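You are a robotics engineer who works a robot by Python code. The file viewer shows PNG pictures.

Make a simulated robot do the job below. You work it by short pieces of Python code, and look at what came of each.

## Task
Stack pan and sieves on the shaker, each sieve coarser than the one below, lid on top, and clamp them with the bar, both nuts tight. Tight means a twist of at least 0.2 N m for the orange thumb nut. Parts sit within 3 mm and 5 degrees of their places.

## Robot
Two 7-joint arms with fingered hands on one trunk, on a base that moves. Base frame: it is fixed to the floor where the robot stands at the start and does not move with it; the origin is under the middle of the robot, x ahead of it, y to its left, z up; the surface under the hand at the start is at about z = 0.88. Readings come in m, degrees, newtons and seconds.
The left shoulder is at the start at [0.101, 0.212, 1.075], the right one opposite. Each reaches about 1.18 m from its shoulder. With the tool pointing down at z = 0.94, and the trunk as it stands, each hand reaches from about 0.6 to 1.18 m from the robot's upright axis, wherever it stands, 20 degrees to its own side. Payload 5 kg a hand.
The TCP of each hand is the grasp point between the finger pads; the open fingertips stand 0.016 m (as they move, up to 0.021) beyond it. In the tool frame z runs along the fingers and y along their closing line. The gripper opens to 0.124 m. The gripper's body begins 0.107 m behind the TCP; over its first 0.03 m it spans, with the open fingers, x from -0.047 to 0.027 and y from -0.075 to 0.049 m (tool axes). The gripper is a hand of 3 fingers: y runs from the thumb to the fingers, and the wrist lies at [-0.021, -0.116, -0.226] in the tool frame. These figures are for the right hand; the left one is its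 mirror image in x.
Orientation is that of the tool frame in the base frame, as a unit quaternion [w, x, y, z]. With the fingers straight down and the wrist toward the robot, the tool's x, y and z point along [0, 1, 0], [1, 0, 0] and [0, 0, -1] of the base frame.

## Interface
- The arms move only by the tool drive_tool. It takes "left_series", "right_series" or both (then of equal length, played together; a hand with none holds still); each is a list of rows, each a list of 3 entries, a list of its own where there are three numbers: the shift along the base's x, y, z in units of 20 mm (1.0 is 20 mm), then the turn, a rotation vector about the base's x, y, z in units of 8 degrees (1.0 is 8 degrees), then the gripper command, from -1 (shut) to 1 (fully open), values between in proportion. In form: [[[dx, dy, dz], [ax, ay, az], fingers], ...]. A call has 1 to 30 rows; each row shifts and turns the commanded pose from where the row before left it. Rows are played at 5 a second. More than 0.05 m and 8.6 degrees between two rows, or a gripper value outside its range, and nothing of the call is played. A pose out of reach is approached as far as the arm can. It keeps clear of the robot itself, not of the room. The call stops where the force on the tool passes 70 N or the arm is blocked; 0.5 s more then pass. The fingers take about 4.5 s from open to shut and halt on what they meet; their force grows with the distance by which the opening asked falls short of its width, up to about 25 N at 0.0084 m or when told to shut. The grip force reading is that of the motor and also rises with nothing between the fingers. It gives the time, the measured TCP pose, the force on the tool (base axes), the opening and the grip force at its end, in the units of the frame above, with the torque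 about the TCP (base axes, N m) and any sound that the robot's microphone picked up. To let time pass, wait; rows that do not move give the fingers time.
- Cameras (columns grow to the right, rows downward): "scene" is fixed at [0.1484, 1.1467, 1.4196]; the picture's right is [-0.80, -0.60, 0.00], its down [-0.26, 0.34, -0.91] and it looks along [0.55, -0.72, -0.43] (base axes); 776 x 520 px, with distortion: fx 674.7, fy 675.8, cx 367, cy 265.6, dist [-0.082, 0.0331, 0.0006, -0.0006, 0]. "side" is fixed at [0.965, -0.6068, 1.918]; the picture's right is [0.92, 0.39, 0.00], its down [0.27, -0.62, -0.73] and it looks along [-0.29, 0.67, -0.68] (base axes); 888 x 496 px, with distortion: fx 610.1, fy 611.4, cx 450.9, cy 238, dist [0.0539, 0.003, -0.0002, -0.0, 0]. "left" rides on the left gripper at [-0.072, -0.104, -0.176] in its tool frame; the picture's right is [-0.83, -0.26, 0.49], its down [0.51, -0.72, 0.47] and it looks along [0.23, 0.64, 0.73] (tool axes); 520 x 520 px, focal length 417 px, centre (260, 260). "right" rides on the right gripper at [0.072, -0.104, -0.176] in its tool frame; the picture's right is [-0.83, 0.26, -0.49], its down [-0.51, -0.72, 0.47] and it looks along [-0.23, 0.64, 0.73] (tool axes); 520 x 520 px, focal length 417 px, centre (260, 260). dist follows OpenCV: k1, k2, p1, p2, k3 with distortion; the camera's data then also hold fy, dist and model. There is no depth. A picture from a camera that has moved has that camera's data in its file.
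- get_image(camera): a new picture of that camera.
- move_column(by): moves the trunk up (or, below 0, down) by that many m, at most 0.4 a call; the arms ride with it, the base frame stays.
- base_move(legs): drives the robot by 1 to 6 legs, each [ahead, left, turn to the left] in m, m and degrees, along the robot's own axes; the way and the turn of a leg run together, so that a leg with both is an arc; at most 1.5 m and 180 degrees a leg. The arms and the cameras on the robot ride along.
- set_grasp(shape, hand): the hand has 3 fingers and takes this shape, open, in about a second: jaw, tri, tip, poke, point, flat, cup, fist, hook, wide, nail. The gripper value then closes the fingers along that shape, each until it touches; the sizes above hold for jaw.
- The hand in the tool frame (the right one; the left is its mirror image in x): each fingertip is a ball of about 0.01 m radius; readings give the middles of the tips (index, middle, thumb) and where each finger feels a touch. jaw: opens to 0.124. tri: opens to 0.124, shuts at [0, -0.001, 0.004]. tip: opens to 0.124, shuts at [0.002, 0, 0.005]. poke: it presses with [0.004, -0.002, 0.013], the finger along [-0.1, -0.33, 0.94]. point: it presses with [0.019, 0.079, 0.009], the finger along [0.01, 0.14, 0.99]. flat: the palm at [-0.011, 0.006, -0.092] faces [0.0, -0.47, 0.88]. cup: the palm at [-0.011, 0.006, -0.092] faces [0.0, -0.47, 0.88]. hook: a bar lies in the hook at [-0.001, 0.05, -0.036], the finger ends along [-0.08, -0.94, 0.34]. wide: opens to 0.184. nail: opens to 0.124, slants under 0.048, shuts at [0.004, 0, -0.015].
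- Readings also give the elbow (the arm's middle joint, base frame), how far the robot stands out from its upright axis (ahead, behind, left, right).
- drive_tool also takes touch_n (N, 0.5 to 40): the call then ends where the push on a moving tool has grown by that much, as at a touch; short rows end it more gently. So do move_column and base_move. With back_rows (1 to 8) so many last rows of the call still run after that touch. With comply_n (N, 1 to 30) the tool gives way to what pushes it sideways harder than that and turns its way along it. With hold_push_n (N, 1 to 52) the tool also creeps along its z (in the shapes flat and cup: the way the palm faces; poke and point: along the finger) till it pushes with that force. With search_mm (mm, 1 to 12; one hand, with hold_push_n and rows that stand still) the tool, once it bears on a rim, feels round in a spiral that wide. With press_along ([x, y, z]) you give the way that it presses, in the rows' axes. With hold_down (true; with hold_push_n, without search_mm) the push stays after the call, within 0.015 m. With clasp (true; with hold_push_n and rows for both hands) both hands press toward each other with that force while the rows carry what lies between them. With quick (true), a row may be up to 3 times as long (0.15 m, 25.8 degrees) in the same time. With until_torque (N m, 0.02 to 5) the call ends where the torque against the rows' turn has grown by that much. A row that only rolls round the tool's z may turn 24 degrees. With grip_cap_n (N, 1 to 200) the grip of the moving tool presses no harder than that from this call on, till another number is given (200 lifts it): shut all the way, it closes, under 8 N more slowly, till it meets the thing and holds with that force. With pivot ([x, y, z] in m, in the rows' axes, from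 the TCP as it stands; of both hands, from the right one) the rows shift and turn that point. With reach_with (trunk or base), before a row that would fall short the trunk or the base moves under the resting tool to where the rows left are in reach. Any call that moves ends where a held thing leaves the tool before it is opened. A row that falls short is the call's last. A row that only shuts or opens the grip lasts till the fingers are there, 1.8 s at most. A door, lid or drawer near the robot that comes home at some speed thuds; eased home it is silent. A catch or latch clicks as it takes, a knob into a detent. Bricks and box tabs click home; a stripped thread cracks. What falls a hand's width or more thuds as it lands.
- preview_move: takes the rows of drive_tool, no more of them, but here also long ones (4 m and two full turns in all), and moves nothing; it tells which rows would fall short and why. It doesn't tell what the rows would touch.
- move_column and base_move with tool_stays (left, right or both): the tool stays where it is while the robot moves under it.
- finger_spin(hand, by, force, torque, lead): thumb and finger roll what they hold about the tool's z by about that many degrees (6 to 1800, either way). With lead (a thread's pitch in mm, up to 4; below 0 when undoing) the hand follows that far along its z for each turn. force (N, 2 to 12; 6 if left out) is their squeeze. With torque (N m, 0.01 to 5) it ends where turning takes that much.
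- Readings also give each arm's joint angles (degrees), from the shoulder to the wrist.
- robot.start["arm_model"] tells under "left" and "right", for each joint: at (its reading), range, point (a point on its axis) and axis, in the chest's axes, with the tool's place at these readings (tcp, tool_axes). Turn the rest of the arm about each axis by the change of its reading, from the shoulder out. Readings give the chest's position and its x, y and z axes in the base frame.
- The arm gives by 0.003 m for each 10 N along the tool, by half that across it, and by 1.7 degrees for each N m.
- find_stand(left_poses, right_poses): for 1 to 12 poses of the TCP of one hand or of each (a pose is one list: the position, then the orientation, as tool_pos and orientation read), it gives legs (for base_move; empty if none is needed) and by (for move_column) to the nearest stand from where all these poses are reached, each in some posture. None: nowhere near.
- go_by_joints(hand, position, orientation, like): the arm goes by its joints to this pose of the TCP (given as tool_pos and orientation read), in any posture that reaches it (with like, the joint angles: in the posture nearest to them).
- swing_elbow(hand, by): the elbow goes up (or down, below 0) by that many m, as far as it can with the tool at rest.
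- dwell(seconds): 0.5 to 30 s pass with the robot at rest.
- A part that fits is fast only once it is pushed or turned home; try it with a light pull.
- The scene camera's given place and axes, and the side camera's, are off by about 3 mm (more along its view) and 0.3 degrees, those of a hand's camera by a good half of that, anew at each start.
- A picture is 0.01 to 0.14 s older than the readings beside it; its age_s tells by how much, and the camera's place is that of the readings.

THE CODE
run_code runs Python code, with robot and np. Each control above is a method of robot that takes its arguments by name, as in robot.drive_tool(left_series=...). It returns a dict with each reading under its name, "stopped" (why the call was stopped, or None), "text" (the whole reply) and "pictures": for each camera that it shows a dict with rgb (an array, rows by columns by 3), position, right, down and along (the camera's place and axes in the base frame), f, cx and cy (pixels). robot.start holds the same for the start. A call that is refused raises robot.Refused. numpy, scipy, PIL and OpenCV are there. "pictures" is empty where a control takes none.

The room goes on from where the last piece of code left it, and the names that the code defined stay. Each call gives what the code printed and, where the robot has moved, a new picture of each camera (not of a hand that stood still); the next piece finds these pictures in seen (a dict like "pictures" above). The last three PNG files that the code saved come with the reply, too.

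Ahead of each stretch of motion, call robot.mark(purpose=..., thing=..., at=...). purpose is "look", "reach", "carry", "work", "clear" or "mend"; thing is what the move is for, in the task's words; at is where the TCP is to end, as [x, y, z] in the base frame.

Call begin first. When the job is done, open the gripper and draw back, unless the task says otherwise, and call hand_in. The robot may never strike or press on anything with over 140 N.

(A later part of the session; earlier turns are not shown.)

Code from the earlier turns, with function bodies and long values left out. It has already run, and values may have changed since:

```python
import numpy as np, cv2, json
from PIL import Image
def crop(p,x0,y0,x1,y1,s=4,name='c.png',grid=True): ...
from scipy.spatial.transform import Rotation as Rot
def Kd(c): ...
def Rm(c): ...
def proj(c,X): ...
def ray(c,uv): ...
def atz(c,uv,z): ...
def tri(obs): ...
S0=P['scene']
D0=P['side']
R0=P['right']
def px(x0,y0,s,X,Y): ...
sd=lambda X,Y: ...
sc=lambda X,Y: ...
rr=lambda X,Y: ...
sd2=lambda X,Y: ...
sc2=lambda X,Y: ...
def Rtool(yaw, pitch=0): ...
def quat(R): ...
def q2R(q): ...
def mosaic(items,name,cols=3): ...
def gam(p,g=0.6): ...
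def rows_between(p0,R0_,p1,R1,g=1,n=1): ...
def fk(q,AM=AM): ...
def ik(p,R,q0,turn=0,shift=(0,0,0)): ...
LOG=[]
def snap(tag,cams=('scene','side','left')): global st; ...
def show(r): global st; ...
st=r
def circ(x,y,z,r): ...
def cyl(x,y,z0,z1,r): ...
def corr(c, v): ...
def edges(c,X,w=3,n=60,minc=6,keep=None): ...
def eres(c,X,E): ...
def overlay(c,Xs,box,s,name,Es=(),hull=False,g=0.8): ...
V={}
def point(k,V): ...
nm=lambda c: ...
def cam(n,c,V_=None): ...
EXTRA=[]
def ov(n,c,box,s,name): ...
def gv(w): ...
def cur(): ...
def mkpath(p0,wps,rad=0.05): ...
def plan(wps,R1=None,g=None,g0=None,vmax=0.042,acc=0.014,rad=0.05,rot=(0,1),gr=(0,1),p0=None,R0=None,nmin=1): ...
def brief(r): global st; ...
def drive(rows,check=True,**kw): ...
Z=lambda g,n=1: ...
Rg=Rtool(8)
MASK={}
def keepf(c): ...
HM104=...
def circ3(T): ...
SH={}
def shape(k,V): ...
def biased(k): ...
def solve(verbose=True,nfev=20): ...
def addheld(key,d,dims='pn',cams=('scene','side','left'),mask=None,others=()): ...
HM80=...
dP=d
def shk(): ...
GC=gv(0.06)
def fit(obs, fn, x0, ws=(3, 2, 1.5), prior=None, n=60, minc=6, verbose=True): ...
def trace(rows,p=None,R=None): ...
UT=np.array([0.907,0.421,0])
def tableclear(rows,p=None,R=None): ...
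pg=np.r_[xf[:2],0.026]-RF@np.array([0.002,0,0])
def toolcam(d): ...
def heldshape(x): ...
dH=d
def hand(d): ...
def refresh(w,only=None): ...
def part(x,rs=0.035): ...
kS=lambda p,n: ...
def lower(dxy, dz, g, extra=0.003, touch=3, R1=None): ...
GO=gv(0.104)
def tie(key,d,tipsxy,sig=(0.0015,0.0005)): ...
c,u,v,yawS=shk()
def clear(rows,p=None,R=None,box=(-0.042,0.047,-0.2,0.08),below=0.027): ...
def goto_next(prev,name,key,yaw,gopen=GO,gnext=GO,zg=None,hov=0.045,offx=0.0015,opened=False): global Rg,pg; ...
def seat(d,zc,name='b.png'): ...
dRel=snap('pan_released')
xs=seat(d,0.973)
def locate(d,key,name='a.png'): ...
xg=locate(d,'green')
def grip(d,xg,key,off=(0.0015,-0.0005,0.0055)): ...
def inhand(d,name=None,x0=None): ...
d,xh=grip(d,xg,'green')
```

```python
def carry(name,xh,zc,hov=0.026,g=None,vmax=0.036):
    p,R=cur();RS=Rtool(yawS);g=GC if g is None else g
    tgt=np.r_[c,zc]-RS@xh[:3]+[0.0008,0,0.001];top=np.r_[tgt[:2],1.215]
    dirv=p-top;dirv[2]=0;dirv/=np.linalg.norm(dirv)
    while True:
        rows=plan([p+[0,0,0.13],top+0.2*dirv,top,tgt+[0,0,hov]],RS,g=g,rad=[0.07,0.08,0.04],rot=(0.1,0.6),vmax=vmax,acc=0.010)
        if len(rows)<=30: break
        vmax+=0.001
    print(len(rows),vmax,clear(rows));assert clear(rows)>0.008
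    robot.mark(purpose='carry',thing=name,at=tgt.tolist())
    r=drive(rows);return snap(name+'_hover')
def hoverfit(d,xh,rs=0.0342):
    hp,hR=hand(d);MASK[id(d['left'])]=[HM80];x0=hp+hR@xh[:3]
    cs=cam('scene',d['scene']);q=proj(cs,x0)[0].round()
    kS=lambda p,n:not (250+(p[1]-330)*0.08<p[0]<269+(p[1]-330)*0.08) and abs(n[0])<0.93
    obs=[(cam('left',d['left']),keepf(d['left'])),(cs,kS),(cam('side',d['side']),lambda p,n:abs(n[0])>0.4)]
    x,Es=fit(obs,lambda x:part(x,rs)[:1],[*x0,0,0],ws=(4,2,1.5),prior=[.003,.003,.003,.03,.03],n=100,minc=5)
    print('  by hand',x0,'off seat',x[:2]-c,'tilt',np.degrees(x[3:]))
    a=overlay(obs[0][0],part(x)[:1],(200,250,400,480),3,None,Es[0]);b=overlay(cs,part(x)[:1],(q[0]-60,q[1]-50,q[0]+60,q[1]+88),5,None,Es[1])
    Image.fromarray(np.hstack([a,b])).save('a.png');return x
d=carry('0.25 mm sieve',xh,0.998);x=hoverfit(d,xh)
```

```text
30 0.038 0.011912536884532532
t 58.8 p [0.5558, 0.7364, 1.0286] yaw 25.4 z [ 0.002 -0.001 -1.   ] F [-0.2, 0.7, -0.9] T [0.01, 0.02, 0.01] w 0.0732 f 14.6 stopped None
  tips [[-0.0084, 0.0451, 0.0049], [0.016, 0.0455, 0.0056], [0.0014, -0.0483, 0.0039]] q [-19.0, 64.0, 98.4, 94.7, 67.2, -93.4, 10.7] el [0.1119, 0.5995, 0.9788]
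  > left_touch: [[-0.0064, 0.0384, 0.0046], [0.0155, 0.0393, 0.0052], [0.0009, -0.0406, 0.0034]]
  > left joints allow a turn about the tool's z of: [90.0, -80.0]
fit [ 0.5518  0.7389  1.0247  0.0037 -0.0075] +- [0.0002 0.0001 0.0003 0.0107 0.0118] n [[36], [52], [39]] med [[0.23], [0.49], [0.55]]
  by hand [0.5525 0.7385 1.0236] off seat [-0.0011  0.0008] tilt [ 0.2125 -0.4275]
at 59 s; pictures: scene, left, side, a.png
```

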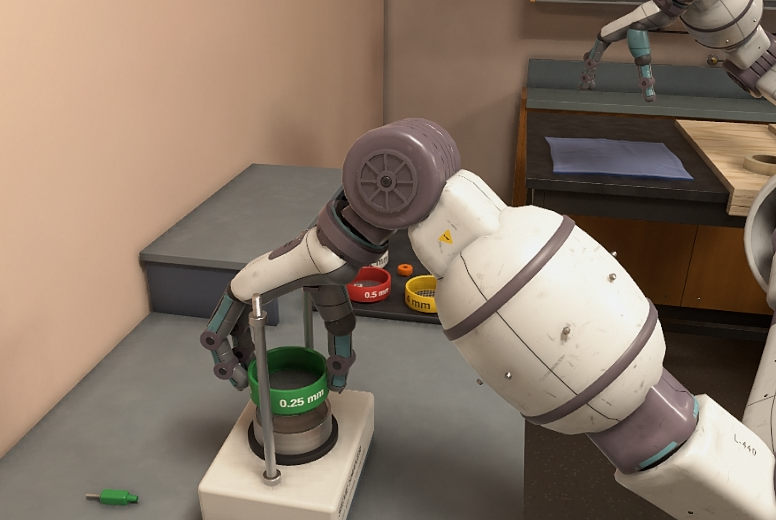

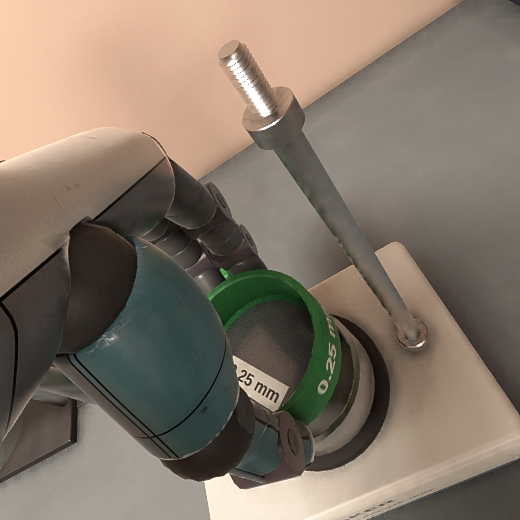

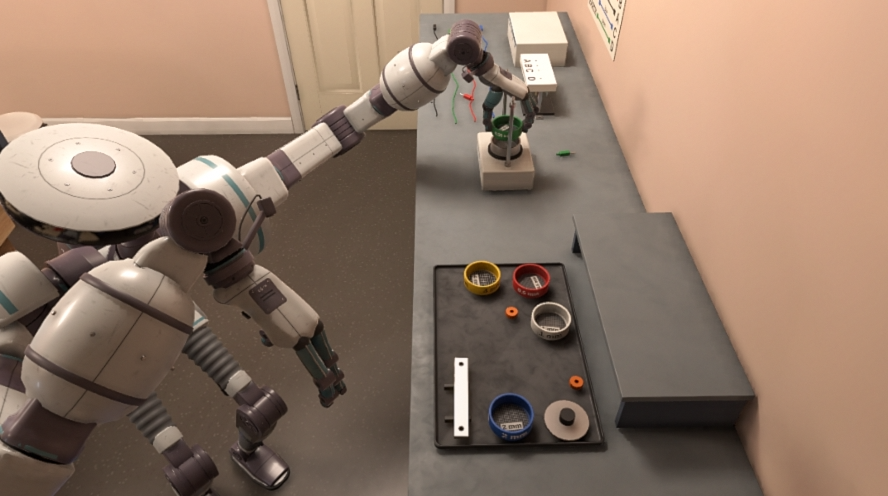

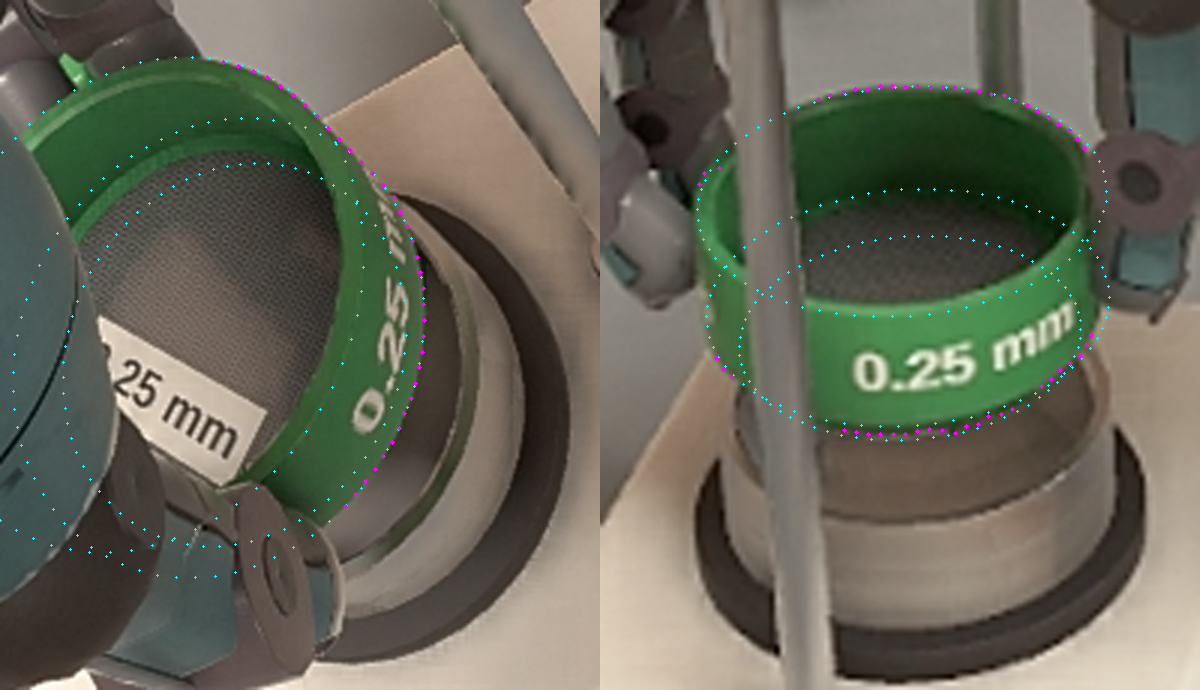

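```python
HOV=[d]
x=hoverfit(d,xh,0.033)
aim=c+0.5*(xs[:2]-c)
lower(aim-x[:2],x[2]-0.998,GC);d=snap('green_down');x=hoverfit(d,xh,0.02)
```

```text
fit [ 0.5518  0.739   1.0244 -0.0011 -0.0089] +- [0.0002 0.0001 0.0002 0.0124 0.0153] n [[37], [54], [39]] med [[0.19], [0.48], [0.52]]
  by hand [0.5525 0.7385 1.0236] off seat [-0.0011  0.0008] tilt [-0.062  -0.5094]
t 60.9 p [0.5571, 0.7363, 1.006] yaw 25.4 z [ 0.002 -0.001 -1.   ] F [-0.2, 0.5, -0.4] T [-0.02, -0.01, 0.04] w 0.073 f 15.0 stopped stopped in row 8 (left hand): the force on the tool changed by as much as was asked; the commanded pose now lies on the row's line, as far along as the tool got
  tips [[-0.0084, 0.0451, 0.0049], [0.016, 0.0455, 0.0056], [-0.0009, -0.0489, 0.0043]] q [-18.5, 62.3, 95.8, 95.9, 67.0, -91.3, 11.1] el [0.103, 0.6009, 0.9681]
  > left_touch: [[-0.0058, 0.0388, 0.0056], [0.015, 0.0391, 0.0047], [0.0007, -0.0407, 0.004]]
  > left joints allow a turn about the tool's z of: [90.0, -80.0]
  > stopped in row 8 (left hand): the force on the tool changed by as much as was asked; the commanded pose now lies on the row's line, as far along as the tool got
  sank 0.022599999999999953 expected 0.026420203247456087
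fit [ 0.5546  0.7374  1.0001 -0.0443 -0.0288] +- [0.0002 0.0001 0.0002 0.0106 0.0116] n [[38], [56], [33]] med [[0.29], [0.19], [0.36]]
  by hand [0.5561 0.7383 0.9998] off seat [ 0.0017 -0.0007] tilt [-2.5407 -1.6483]
at 61 s; pictures: scene, left, side, a.png
```

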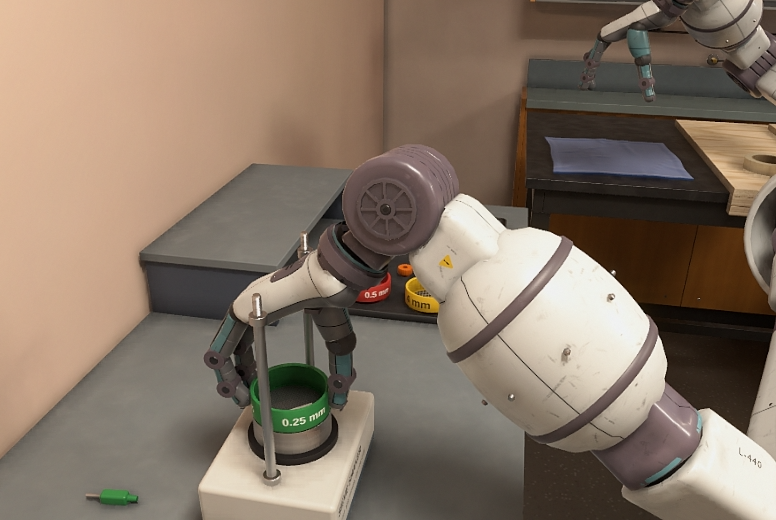

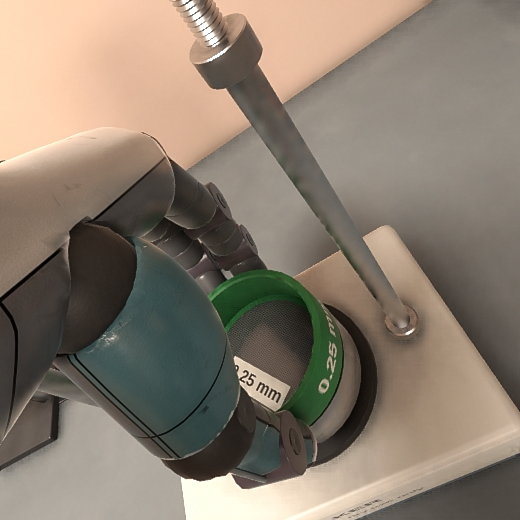

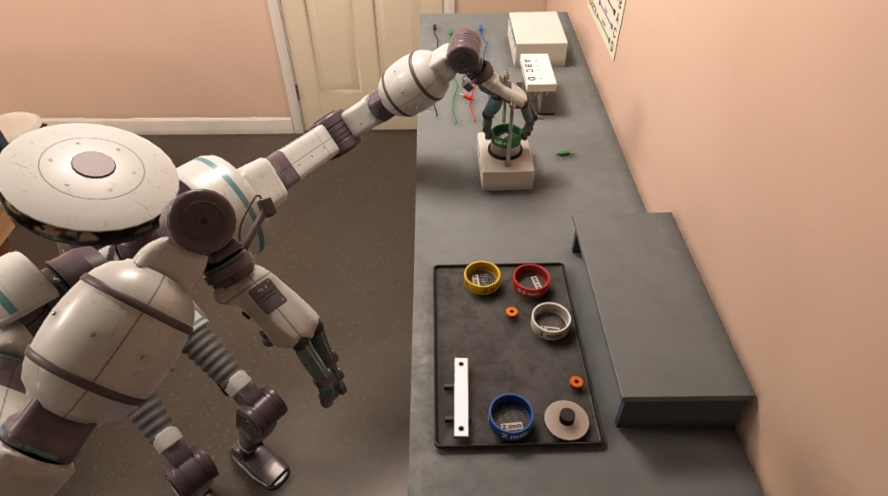

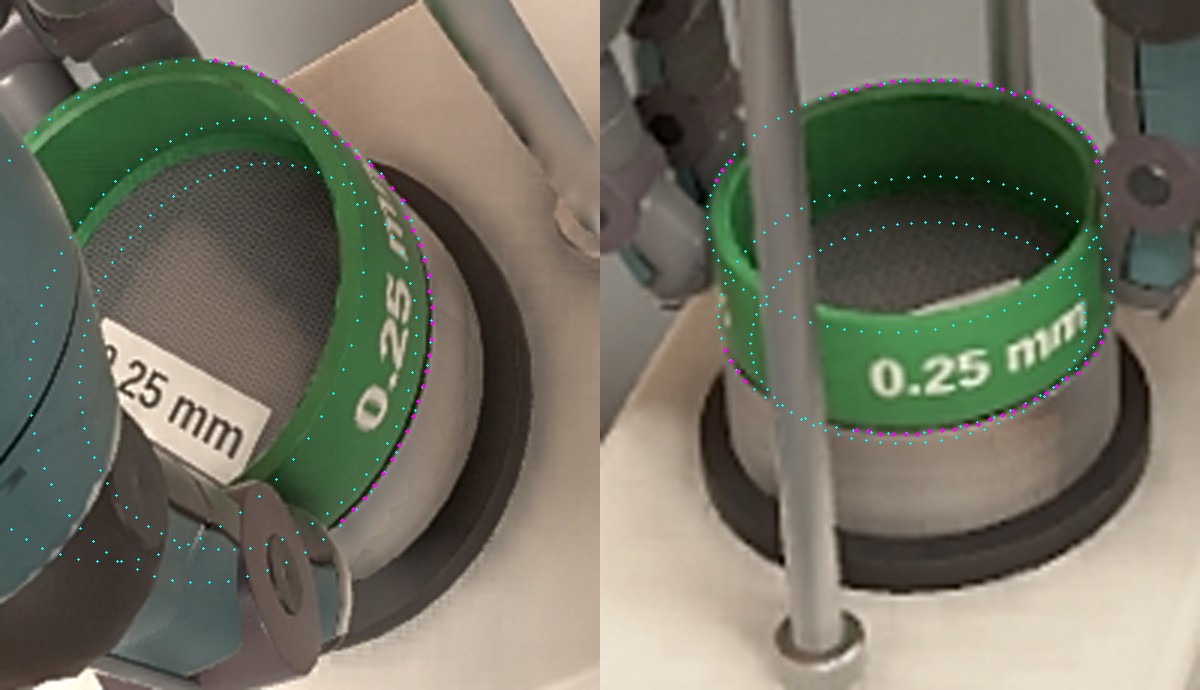

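```python
d=goto_next('0.25 mm sieve','0.5 mm sieve','red',-17)
xs=seat(d,0.998);xg=locate(d,'red')
```

```text
21 0.012591801994529209
t 62.3 p [0.5571, 0.735, 1.0038] yaw 25.4 z [ 0.002 -0.001 -1.   ] F [0.4, 0.3, 1.7] T [-0.02, 0.01, -0.05] w 0.1048 f 0.1 stopped None
  tips [[-0.0089, 0.0611, 0.005], [0.0157, 0.0609, 0.0051], [-0.0004, -0.0645, 0.0039]] q [-18.5, 62.4, 95.7, 95.9, 67.0, -91.3, 11.2] el [0.103, 0.6009, 0.9681]
  > left_mean force: [-0.4, 0.19, -0.12]
  > left joints allow a turn about the tool's z of: [90.0, -80.0]
t 66.8 p [0.7576, 0.3342, 0.9582] yaw -16.8 z [-0.003  0.    -1.   ] F [0.3, -0.4, -1.3] T [-0.01, 0.01, 0.0] w 0.1043 f 0.1 stopped None
  tips [[-0.0089, 0.0611, 0.005], [0.0157, 0.0609, 0.0051], [-0.0001, -0.0638, 0.0038]] q [-32.9, 87.1, 84.0, 109.1, 83.7, -68.5, 16.7] el [0.2742, 0.5901, 1.0772]
  > left joints allow a turn about the tool's z of: [180.0, -160.0]
fit [0.555  0.7365 0.9964 0.046  0.0505] +- [0.0005 0.0005 0.0005 0.0059 0.0057] n [[85, 82], [34, 21]] med [[0.3, 0.35], [0.6, 0.62]]
  off seat [ 0.0021 -0.0016] z 0.9963985863139765 tilt [2.6352 2.8942]
fit [0.7589 0.3375 0.907 ] +- [0.0002 0.0001 0.0004] n [[52]] med [[0.24]]
  vs model [-0.0001 -0.0001]
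at 67 s; pictures: scene, left, side, b.png, a.png
```

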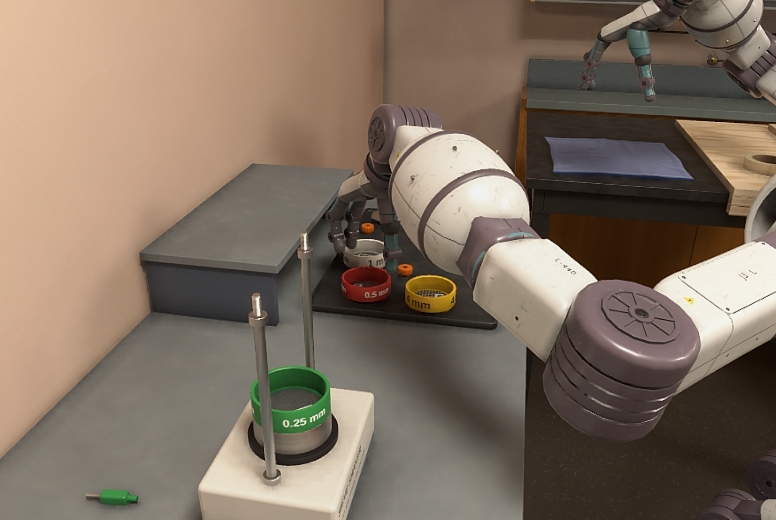

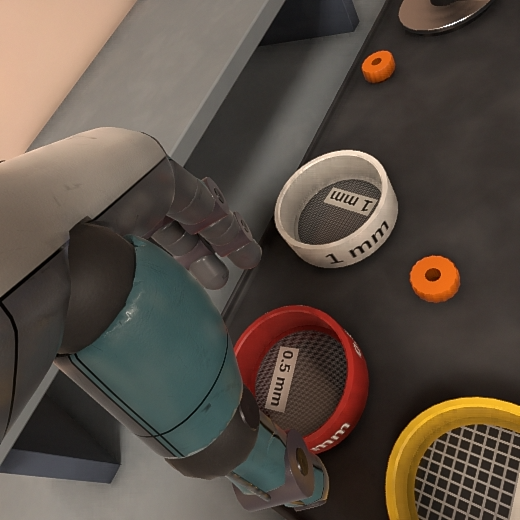

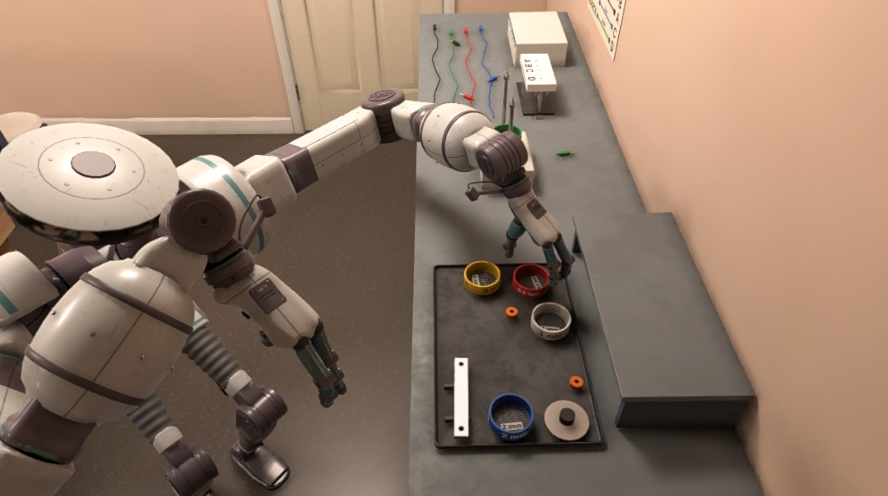

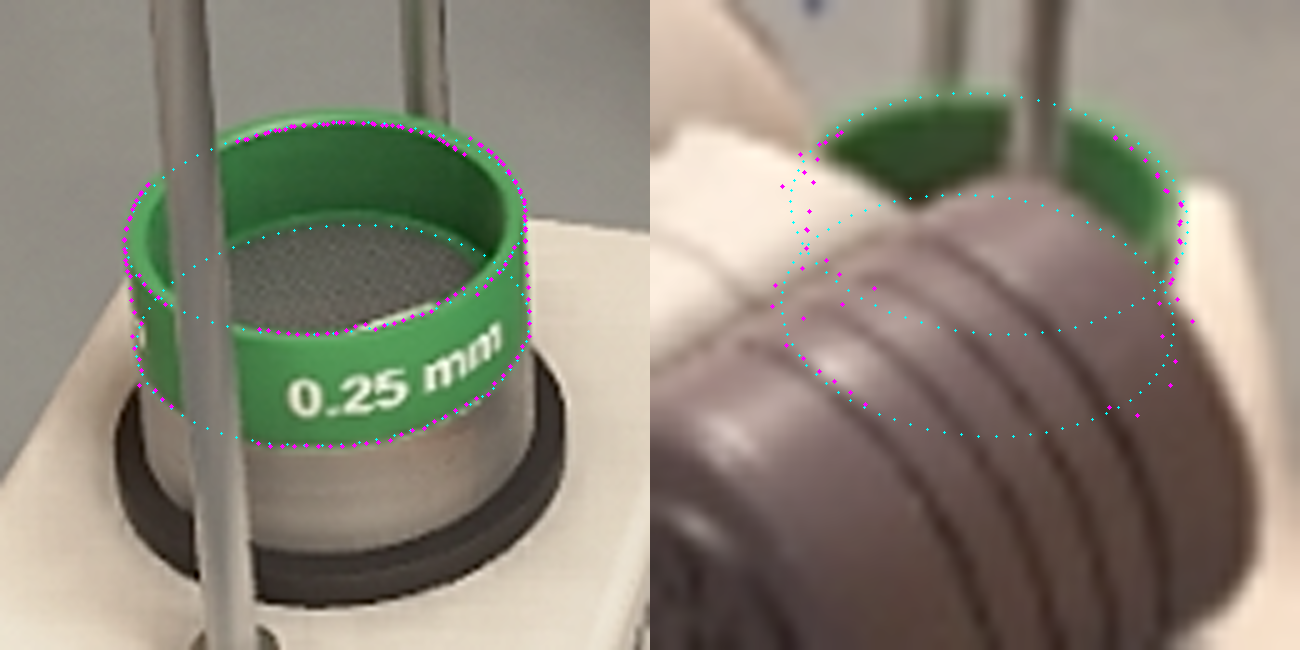

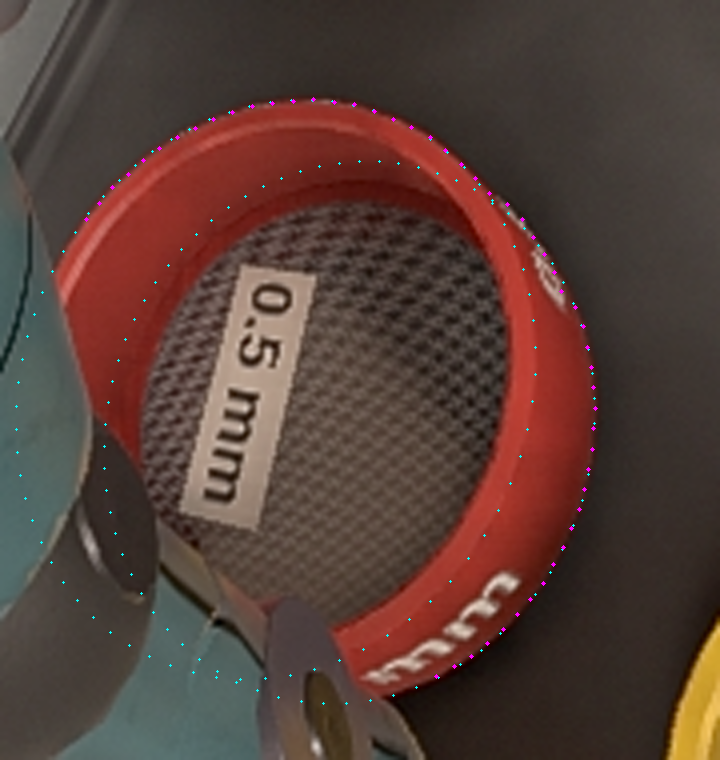

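```python
def part2(x):
    Rr=Rot.from_rotvec([x[3],x[4],0]).as_matrix();o=np.array(x[:3])
    return [cyl(0,0,-0.013,0.013,0.041)@Rr.T+o,circ(0,0,0.013,x[5])@Rr.T+o]
def seat(d,zc,name='b.png',drel=None):
    drel=drel or [l for l in LOG if l['tag'].endswith('released')][-1]
    MASK[id(drel['left'])]=[HM104,[(200,250),(275,250),(270,285),(200,320)]]
    obs=[(cam('scene',d['scene']),lambda p,n:not (250+(p[1]-330)*0.08<p[0]<269+(p[1]-330)*0.08)),(cam('left',drel['left']),keepf(drel['left'])),(cam('side',drel['side']),lambda p,n:abs(n[0])>0.4)]
    x,Es=fit(obs,part2,[*c,zc,0,0,0.0365],ws=(3,2,1.5),prior=[.005,.005,.003,.03,.03,.001],n=100,minc=5);print('  off seat',x[:2]-c,'z',x[2],'tilt',np.degrees(x[3:5]))
    q=proj(obs[0][0],x[:3])[0].round();a=overlay(obs[0][0],part2(x),(q[0]-65,q[1]-55,q[0]+65,q[1]+83),5,None,Es[0])
    b=overlay(obs[1][0],part2(x),(200,250,400,480),3,None,Es[1])
    Image.fromarray(np.hstack([a,b])).save(name);return x
xs=seat(d,0.998);SEAT={'green':xs}
xp=seat([l for l in LOG if l['tag']=='green_above'][0],0.972,'c.png',dRel);SEAT['pan']=xp
d,xh=grip(d,xg,'red')
```

```text
fit [0.554  0.7375 0.9982 0.0145 0.0083 0.037 ] +- [0.0001 0.0001 0.0002 0.0048 0.0053 0.0001] n [[82, 74], [37, 38], [36, 22]] med [[0.31, 0.3], [0.21, 0.12], [0.43, 0.4]]
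  off seat [ 0.0011 -0.0007] z 0.9981943980065509 tilt [0.8289 0.4779]
fit [0.553  0.7385 0.9722 0.0063 0.0231 0.037 ] +- [0.0001 0.0001 0.0002 0.0053 0.0061 0.0001] n [[82, 65], [40, 41], [36, 22]] med [[0.38, 0.23], [0.69, 0.38], [0.44, 0.27]]
  off seat [0.0001 0.0003] z 0.9722396685850105 tilt [0.3585 1.3229]
t 69.7 p [0.7584, 0.3386, 0.9131] yaw -16.8 z [-0.002 -0.001 -1.   ] F [0.1, 0.0, 0.3] T [0.0, 0.01, -0.01] w 0.0752 f 15.8 stopped None
  tips [[-0.0093, 0.0458, 0.0049], [0.0162, 0.0457, 0.0044], [0.0002, -0.0483, 0.0036]] q [-34.3, 85.8, 80.1, 109.9, 81.8, -63.4, 16.8] el [0.2656, 0.5965, 1.0683]
  > left_mean force: [0.01, -0.02, 0.05]
  > left_touch: [[-0.0078, 0.0401, 0.0049], [0.0131, 0.0379, 0.0041], [-0.0006, -0.0401, 0.0047]]
  > left joints allow a turn about the tool's z of: [180.0, -180.0]
fit [ 0.0005 -0.0005  0.0062 -0.002   0.0068] +- [0.0001 0.0004 0.0008 0.0238 0.0138] n [[38]] med [[0.1]]
   tips centre [ 0.0033 -0.0005] tilt deg [-0.117   0.3906]
at 70 s; pictures: scene, left, side, b.png, c.png, a.png
```

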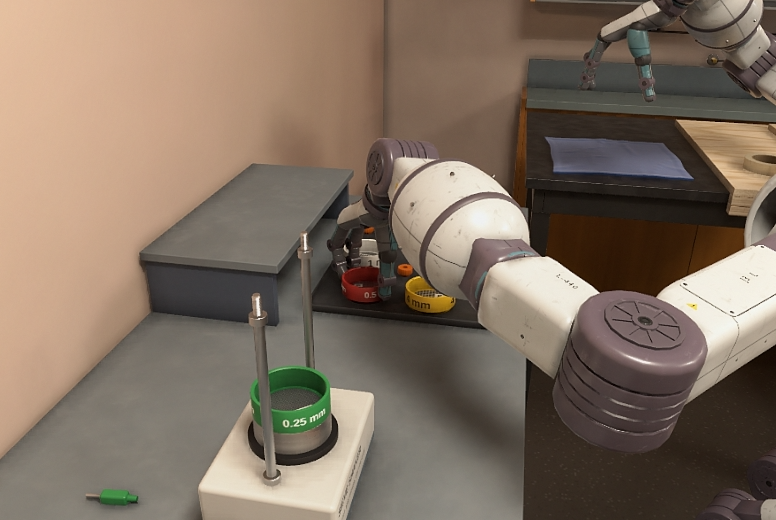

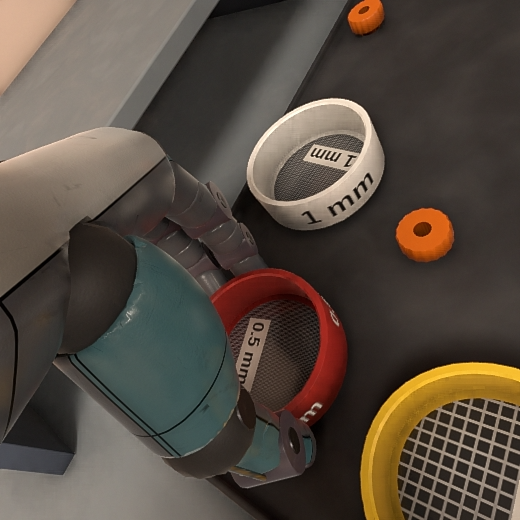

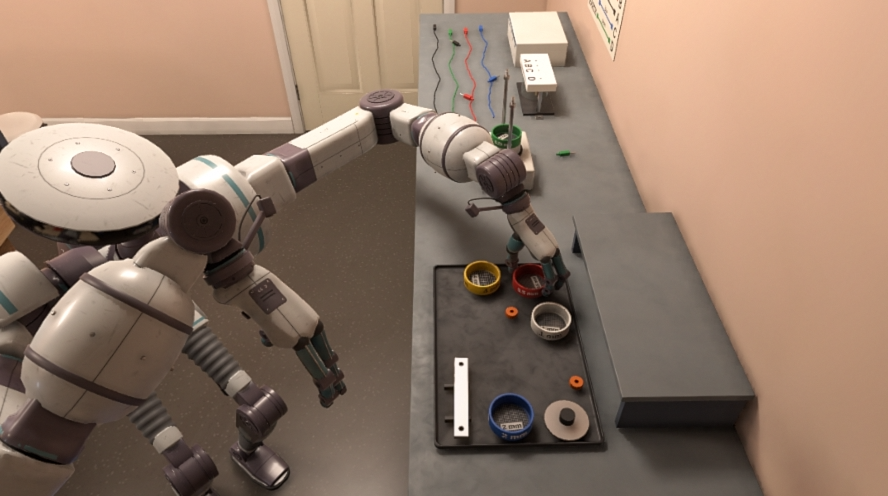

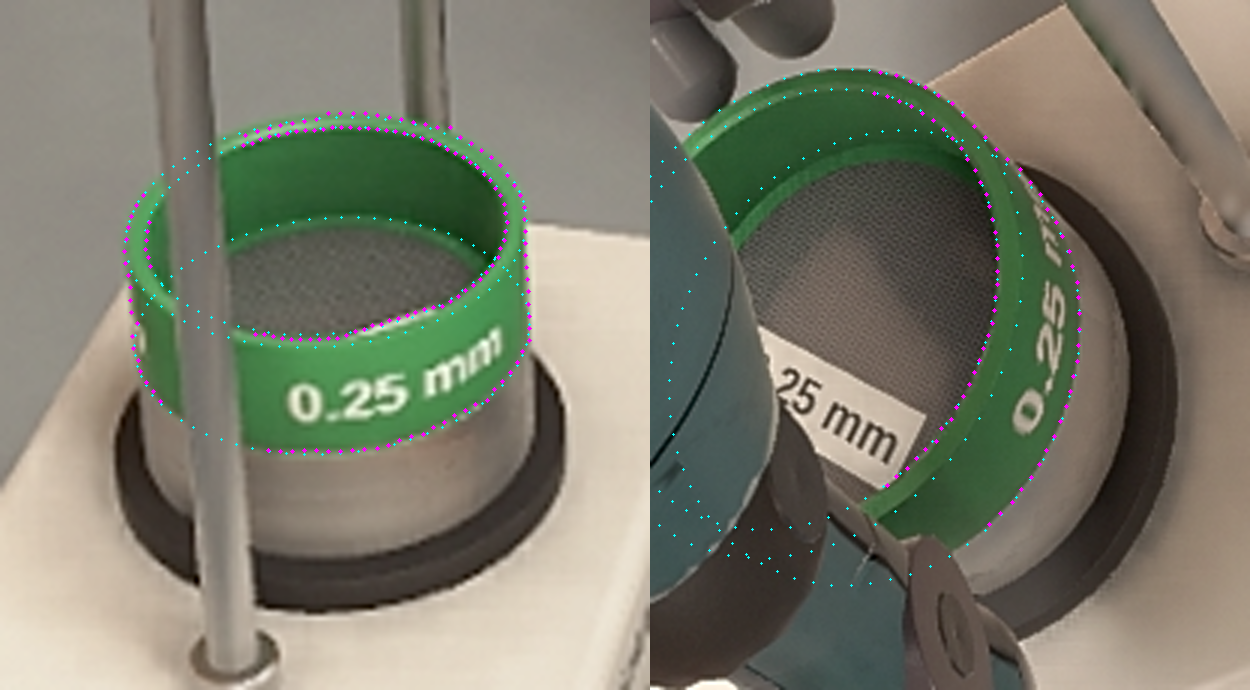

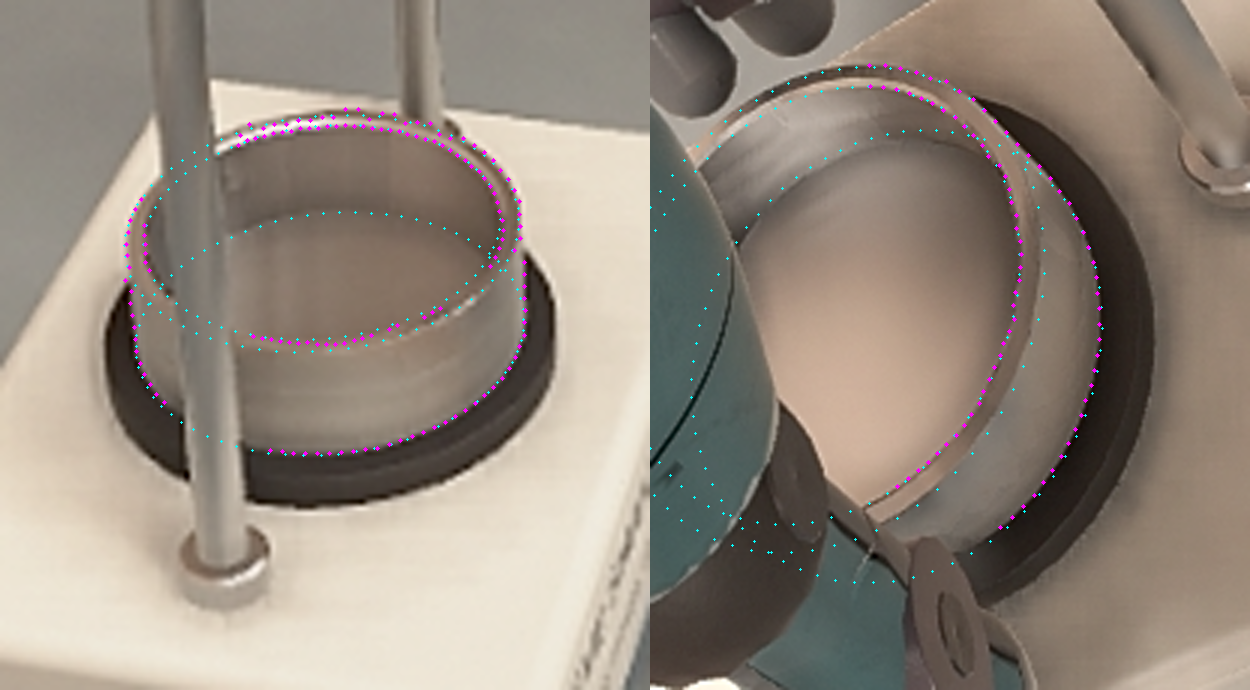

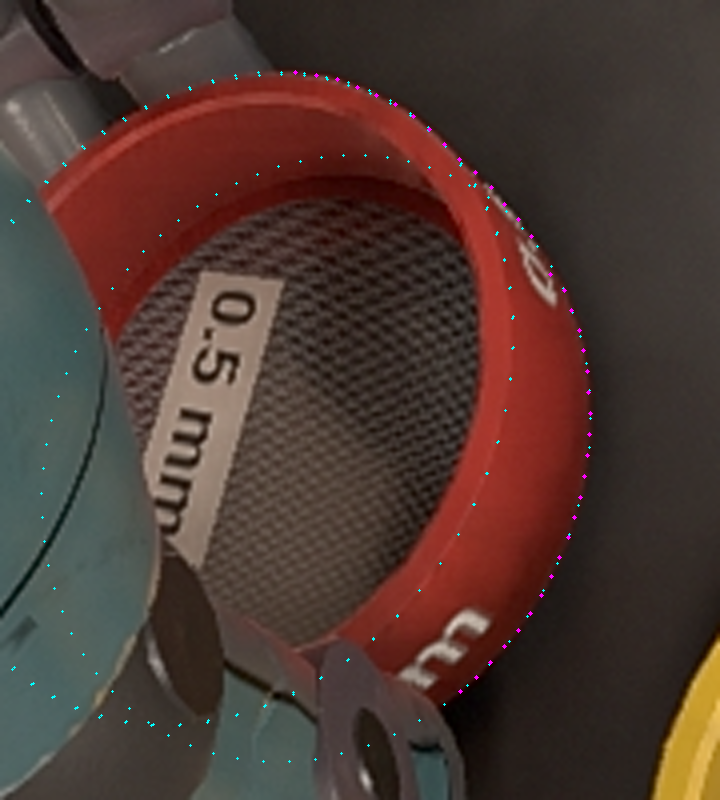

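```python
d=carry('0.5 mm sieve',xh,1.024,hov=0.022,vmax=0.034);HOV.append(d);x=hoverfit(d,xh,0.033)
```

```text
26 0.034 0.013622719158682572
t 75.3 p [0.5546, 0.736, 1.0529] yaw 24.9 z [-0.002  0.001 -1.   ] F [-0.6, -0.1, -0.3] T [0.0, -0.02, 0.02] w 0.0749 f 15.1 stopped None
  tips [[-0.0083, 0.0472, 0.0048], [0.0165, 0.0442, 0.0041], [-0.0012, -0.0489, 0.0041]] q [-17.9, 65.8, 100.2, 93.7, 66.7, -96.3, 9.6] el [0.1238, 0.6045, 0.9857]
  > left_touch: [[-0.0085, 0.0409, 0.0051], [0.0129, 0.038, 0.0038], [-0.0008, -0.0405, 0.0041]]
  > left joints allow a turn about the tool's z of: [80.0, -70.0]
fit [ 0.554   0.7369  1.0463 -0.0108  0.0026] +- [0.0002 0.0001 0.0002 0.0107 0.0109] n [[40], [56], [37]] med [[0.19], [0.26], [0.52]]
  by hand [0.5545 0.7372 1.0466] off seat [ 0.0011 -0.0013] tilt [-0.6168  0.1496]
at 75 s; pictures: scene, left, side, a.png
```

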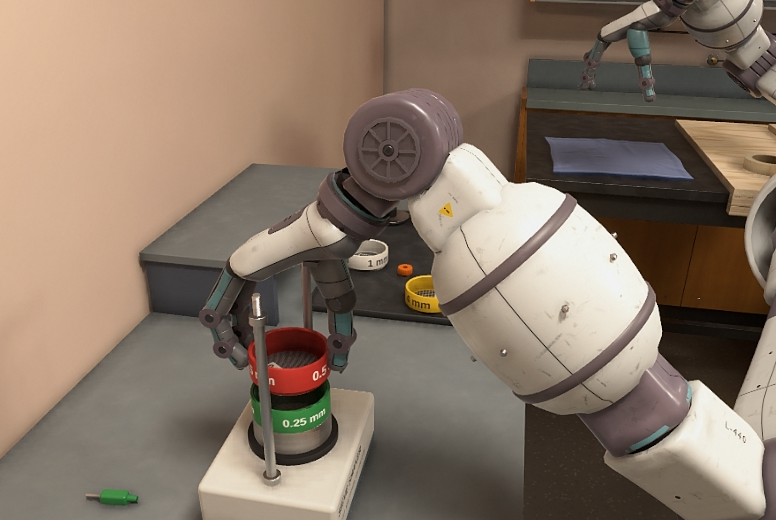

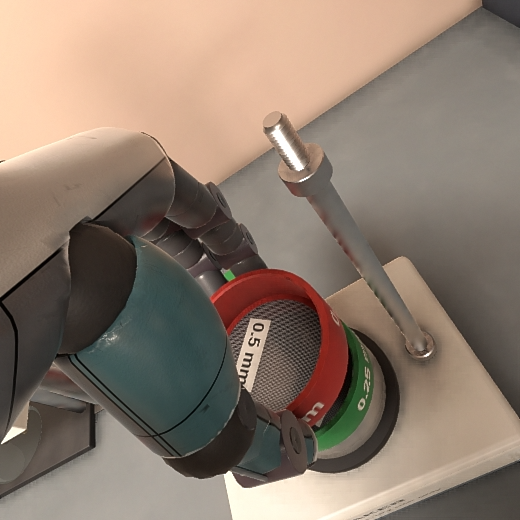

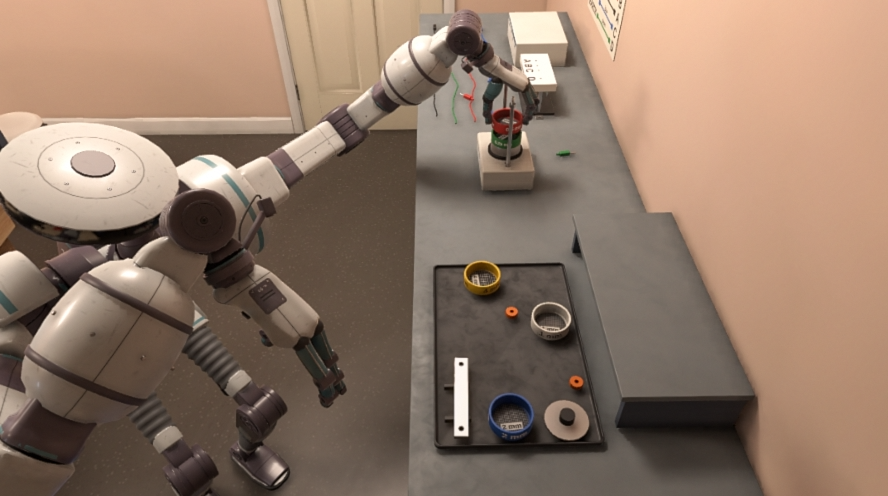

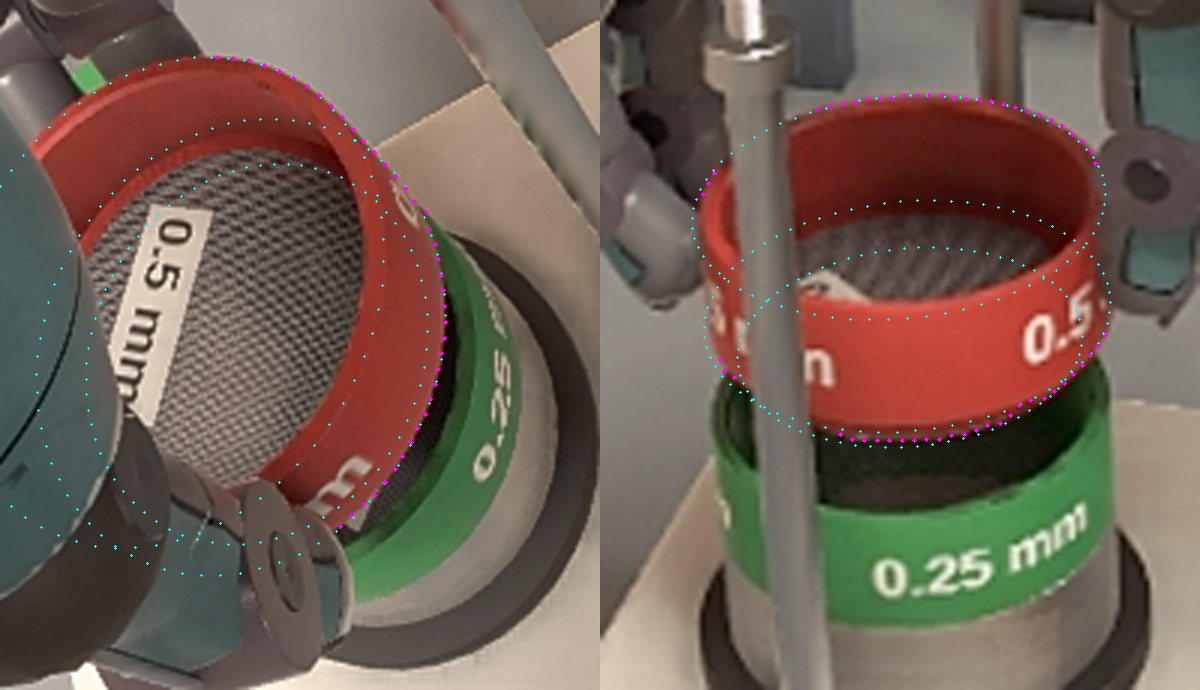

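```python
aim=c+0.3*(xs[:2]-c)
lower(aim-x[:2],x[2]-1.0242,GC,extra=0.002);d=snap('red_down');x=hoverfit(d,xh,0.02)
```

```text
t 77.5 p [0.5531, 0.7387, 1.0297] yaw 24.9 z [ 0.  0. -1.] F [-0.9, 0.1, 0.0] T [-0.01, 0.03, 0.02] w 0.0749 f 15.1 stopped stopped in row 7 (left hand): the force on the tool changed by as much as was asked; the commanded pose now lies on the row's line, as far along as the tool got
  tips [[-0.0083, 0.0472, 0.0048], [0.0156, 0.0444, 0.0044], [-0.0012, -0.0489, 0.0041]] q [-17.5, 64.0, 97.9, 94.5, 66.7, -94.3, 9.6] el [0.1125, 0.6022, 0.9764]
  > left_touch: [[-0.0086, 0.0396, 0.0054], [0.0131, 0.0384, 0.0053], [-0.0013, -0.0406, 0.0034]]
  > left joints allow a turn about the tool's z of: [90.0, -80.0]
  > stopped in row 7 (left hand): the force on the tool changed by as much as was asked; the commanded pose now lies on the row's line, as far along as the tool got
  sank 0.023199999999999887 expected 0.022078960440443884
fit [ 0.5533  0.7383  1.0243 -0.0069  0.007 ] +- [0.0002 0.0001 0.0002 0.0114 0.0118] n [[39], [56], [35]] med [[0.18], [0.36], [0.47]]
  by hand [0.5538 0.7387 1.0243] off seat [0.0004 0.0002] tilt [-0.3951  0.4037]
at 78 s; pictures: scene, left, side, a.png
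```

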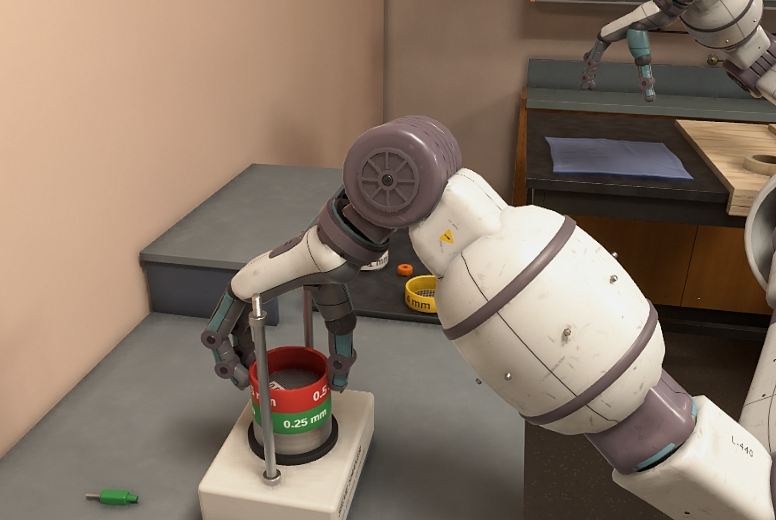

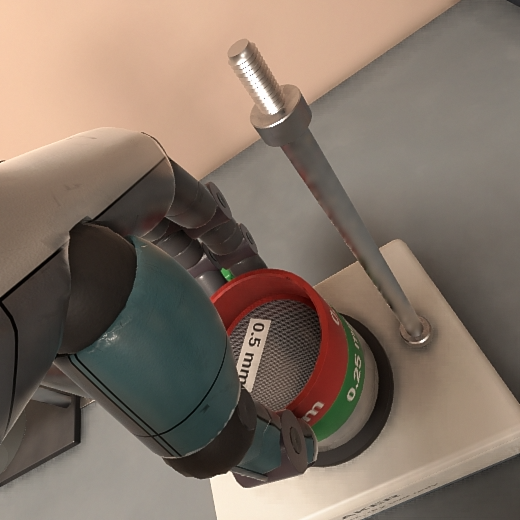

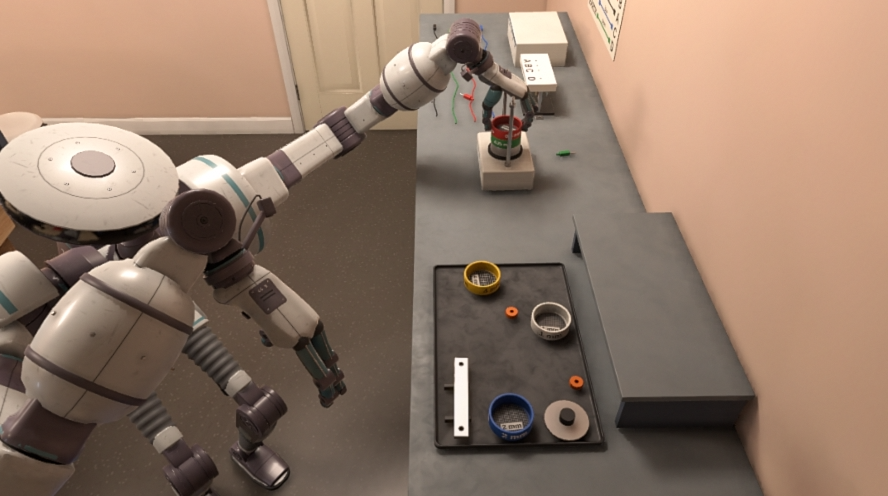

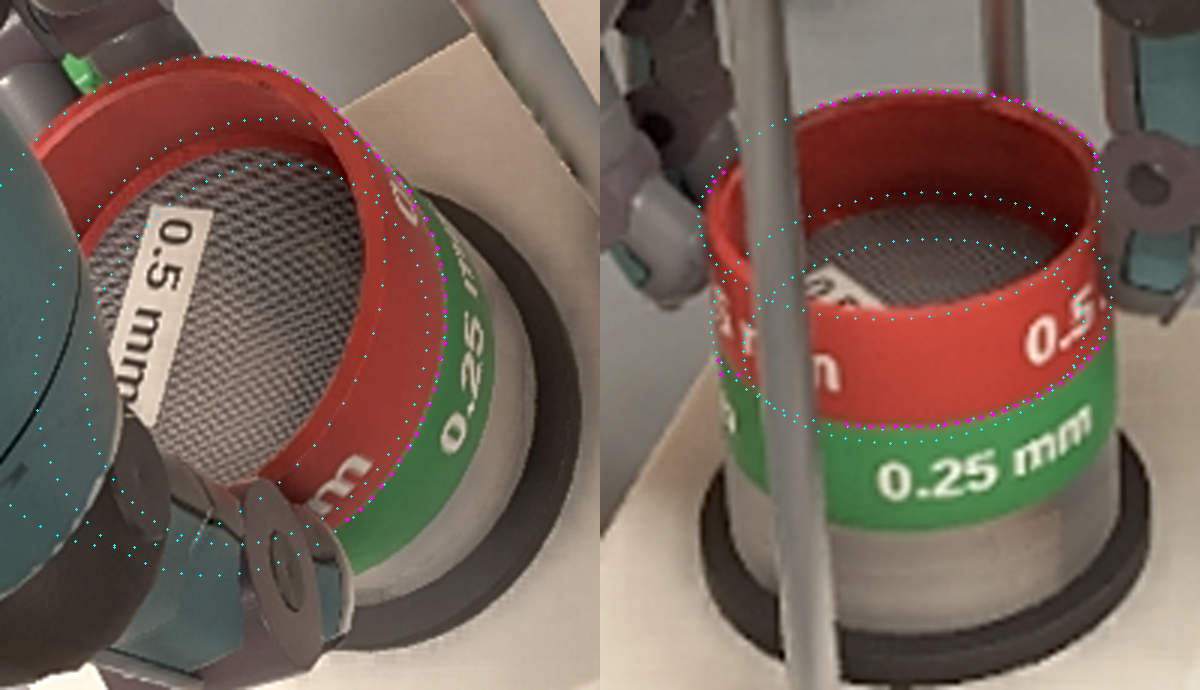

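```python
for o in [[(D0,(573,214)),(S0,(276,267))],[(D0,(619,398)),(S0,(353,170)),(R0,(238,129))]]:
    X=tri([(cam(nm(cc),cc),uv) for cc,uv in o])[0];print('shelf corner',X,X@UT)
print(ik([*V['white'],0.914],Rtool(-50),st['left_joint angles']))
d=goto_next('0.5 mm sieve','1 mm sieve','white',-50)
xs=seat(d,1.0242);SEAT['red']=xs;xg=locate(d,'white')
```

```text
shelf corner [0.802  0.5028 0.9885] 0.9391107315984919
shelf corner [1.0036 0.0566 0.9897] 0.934070126907885
(array([-10.1786, 104.6009,  45.6722,  94.0001, 114.3858, -52.7104, -24.8327]), np.float64(0.0002101136094705645), array([0.376 , 0.5374, 1.1552]))
22 0.012989352996149478
t 78.9 p [0.5531, 0.7388, 1.0295] yaw 24.9 z [ 0.  0. -1.] F [-0.4, -0.2, -0.3] T [0.03, 0.0, -0.01] w 0.1059 f 0.1 stopped None
  tips [[-0.0097, 0.0625, 0.0057], [0.0163, 0.0621, 0.0047], [0.0004, -0.0631, 0.0034]] q [-17.5, 64.0, 97.9, 94.6, 66.7, -94.2, 9.6] el [0.1125, 0.6022, 0.9764]
  > left_mean force: [0.16, 0.14, 0.22]
  > left joints allow a turn about the tool's z of: [90.0, -80.0]
t 83.7 p [0.8316, 0.2399, 0.9583] yaw -49.9 z [ 0.003 -0.003 -1.   ] F [-0.1, 0.3, 0.4] T [0.04, 0.01, -0.02] w 0.1058 f 0.0 stopped None
  tips [[-0.0097, 0.0625, 0.0057], [0.0163, 0.0621, 0.0047], [0.0004, -0.0631, 0.0034]] q [-39.8, 102.0, 86.9, 93.2, 105.7, -64.7, -20.1] el [0.3866, 0.5379, 1.1035]
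  > left joints allow a turn about the tool's z of: [140.0, -200.0]
fit [ 0.5525  0.7377  1.0238 -0.002   0.0171  0.0369] +- [0.0001 0.0001 0.0002 0.0046 0.0057 0.0001] n [[82, 74], [32, 40], [34, 23]] med [[0.38, 0.33], [0.81, 0.33], [0.5, 0.45]]
  off seat [-0.0004 -0.0004] z 1.0237815503742898 tilt [-0.1172  0.9787]
fit [0.8324 0.242  0.9073] +- [0.0002 0.0001 0.0004] n [[54]] med [[0.07]]
  vs model [-0.0001  0.0002]
at 84 s; pictures: scene, left, side, b.png, a.png
```

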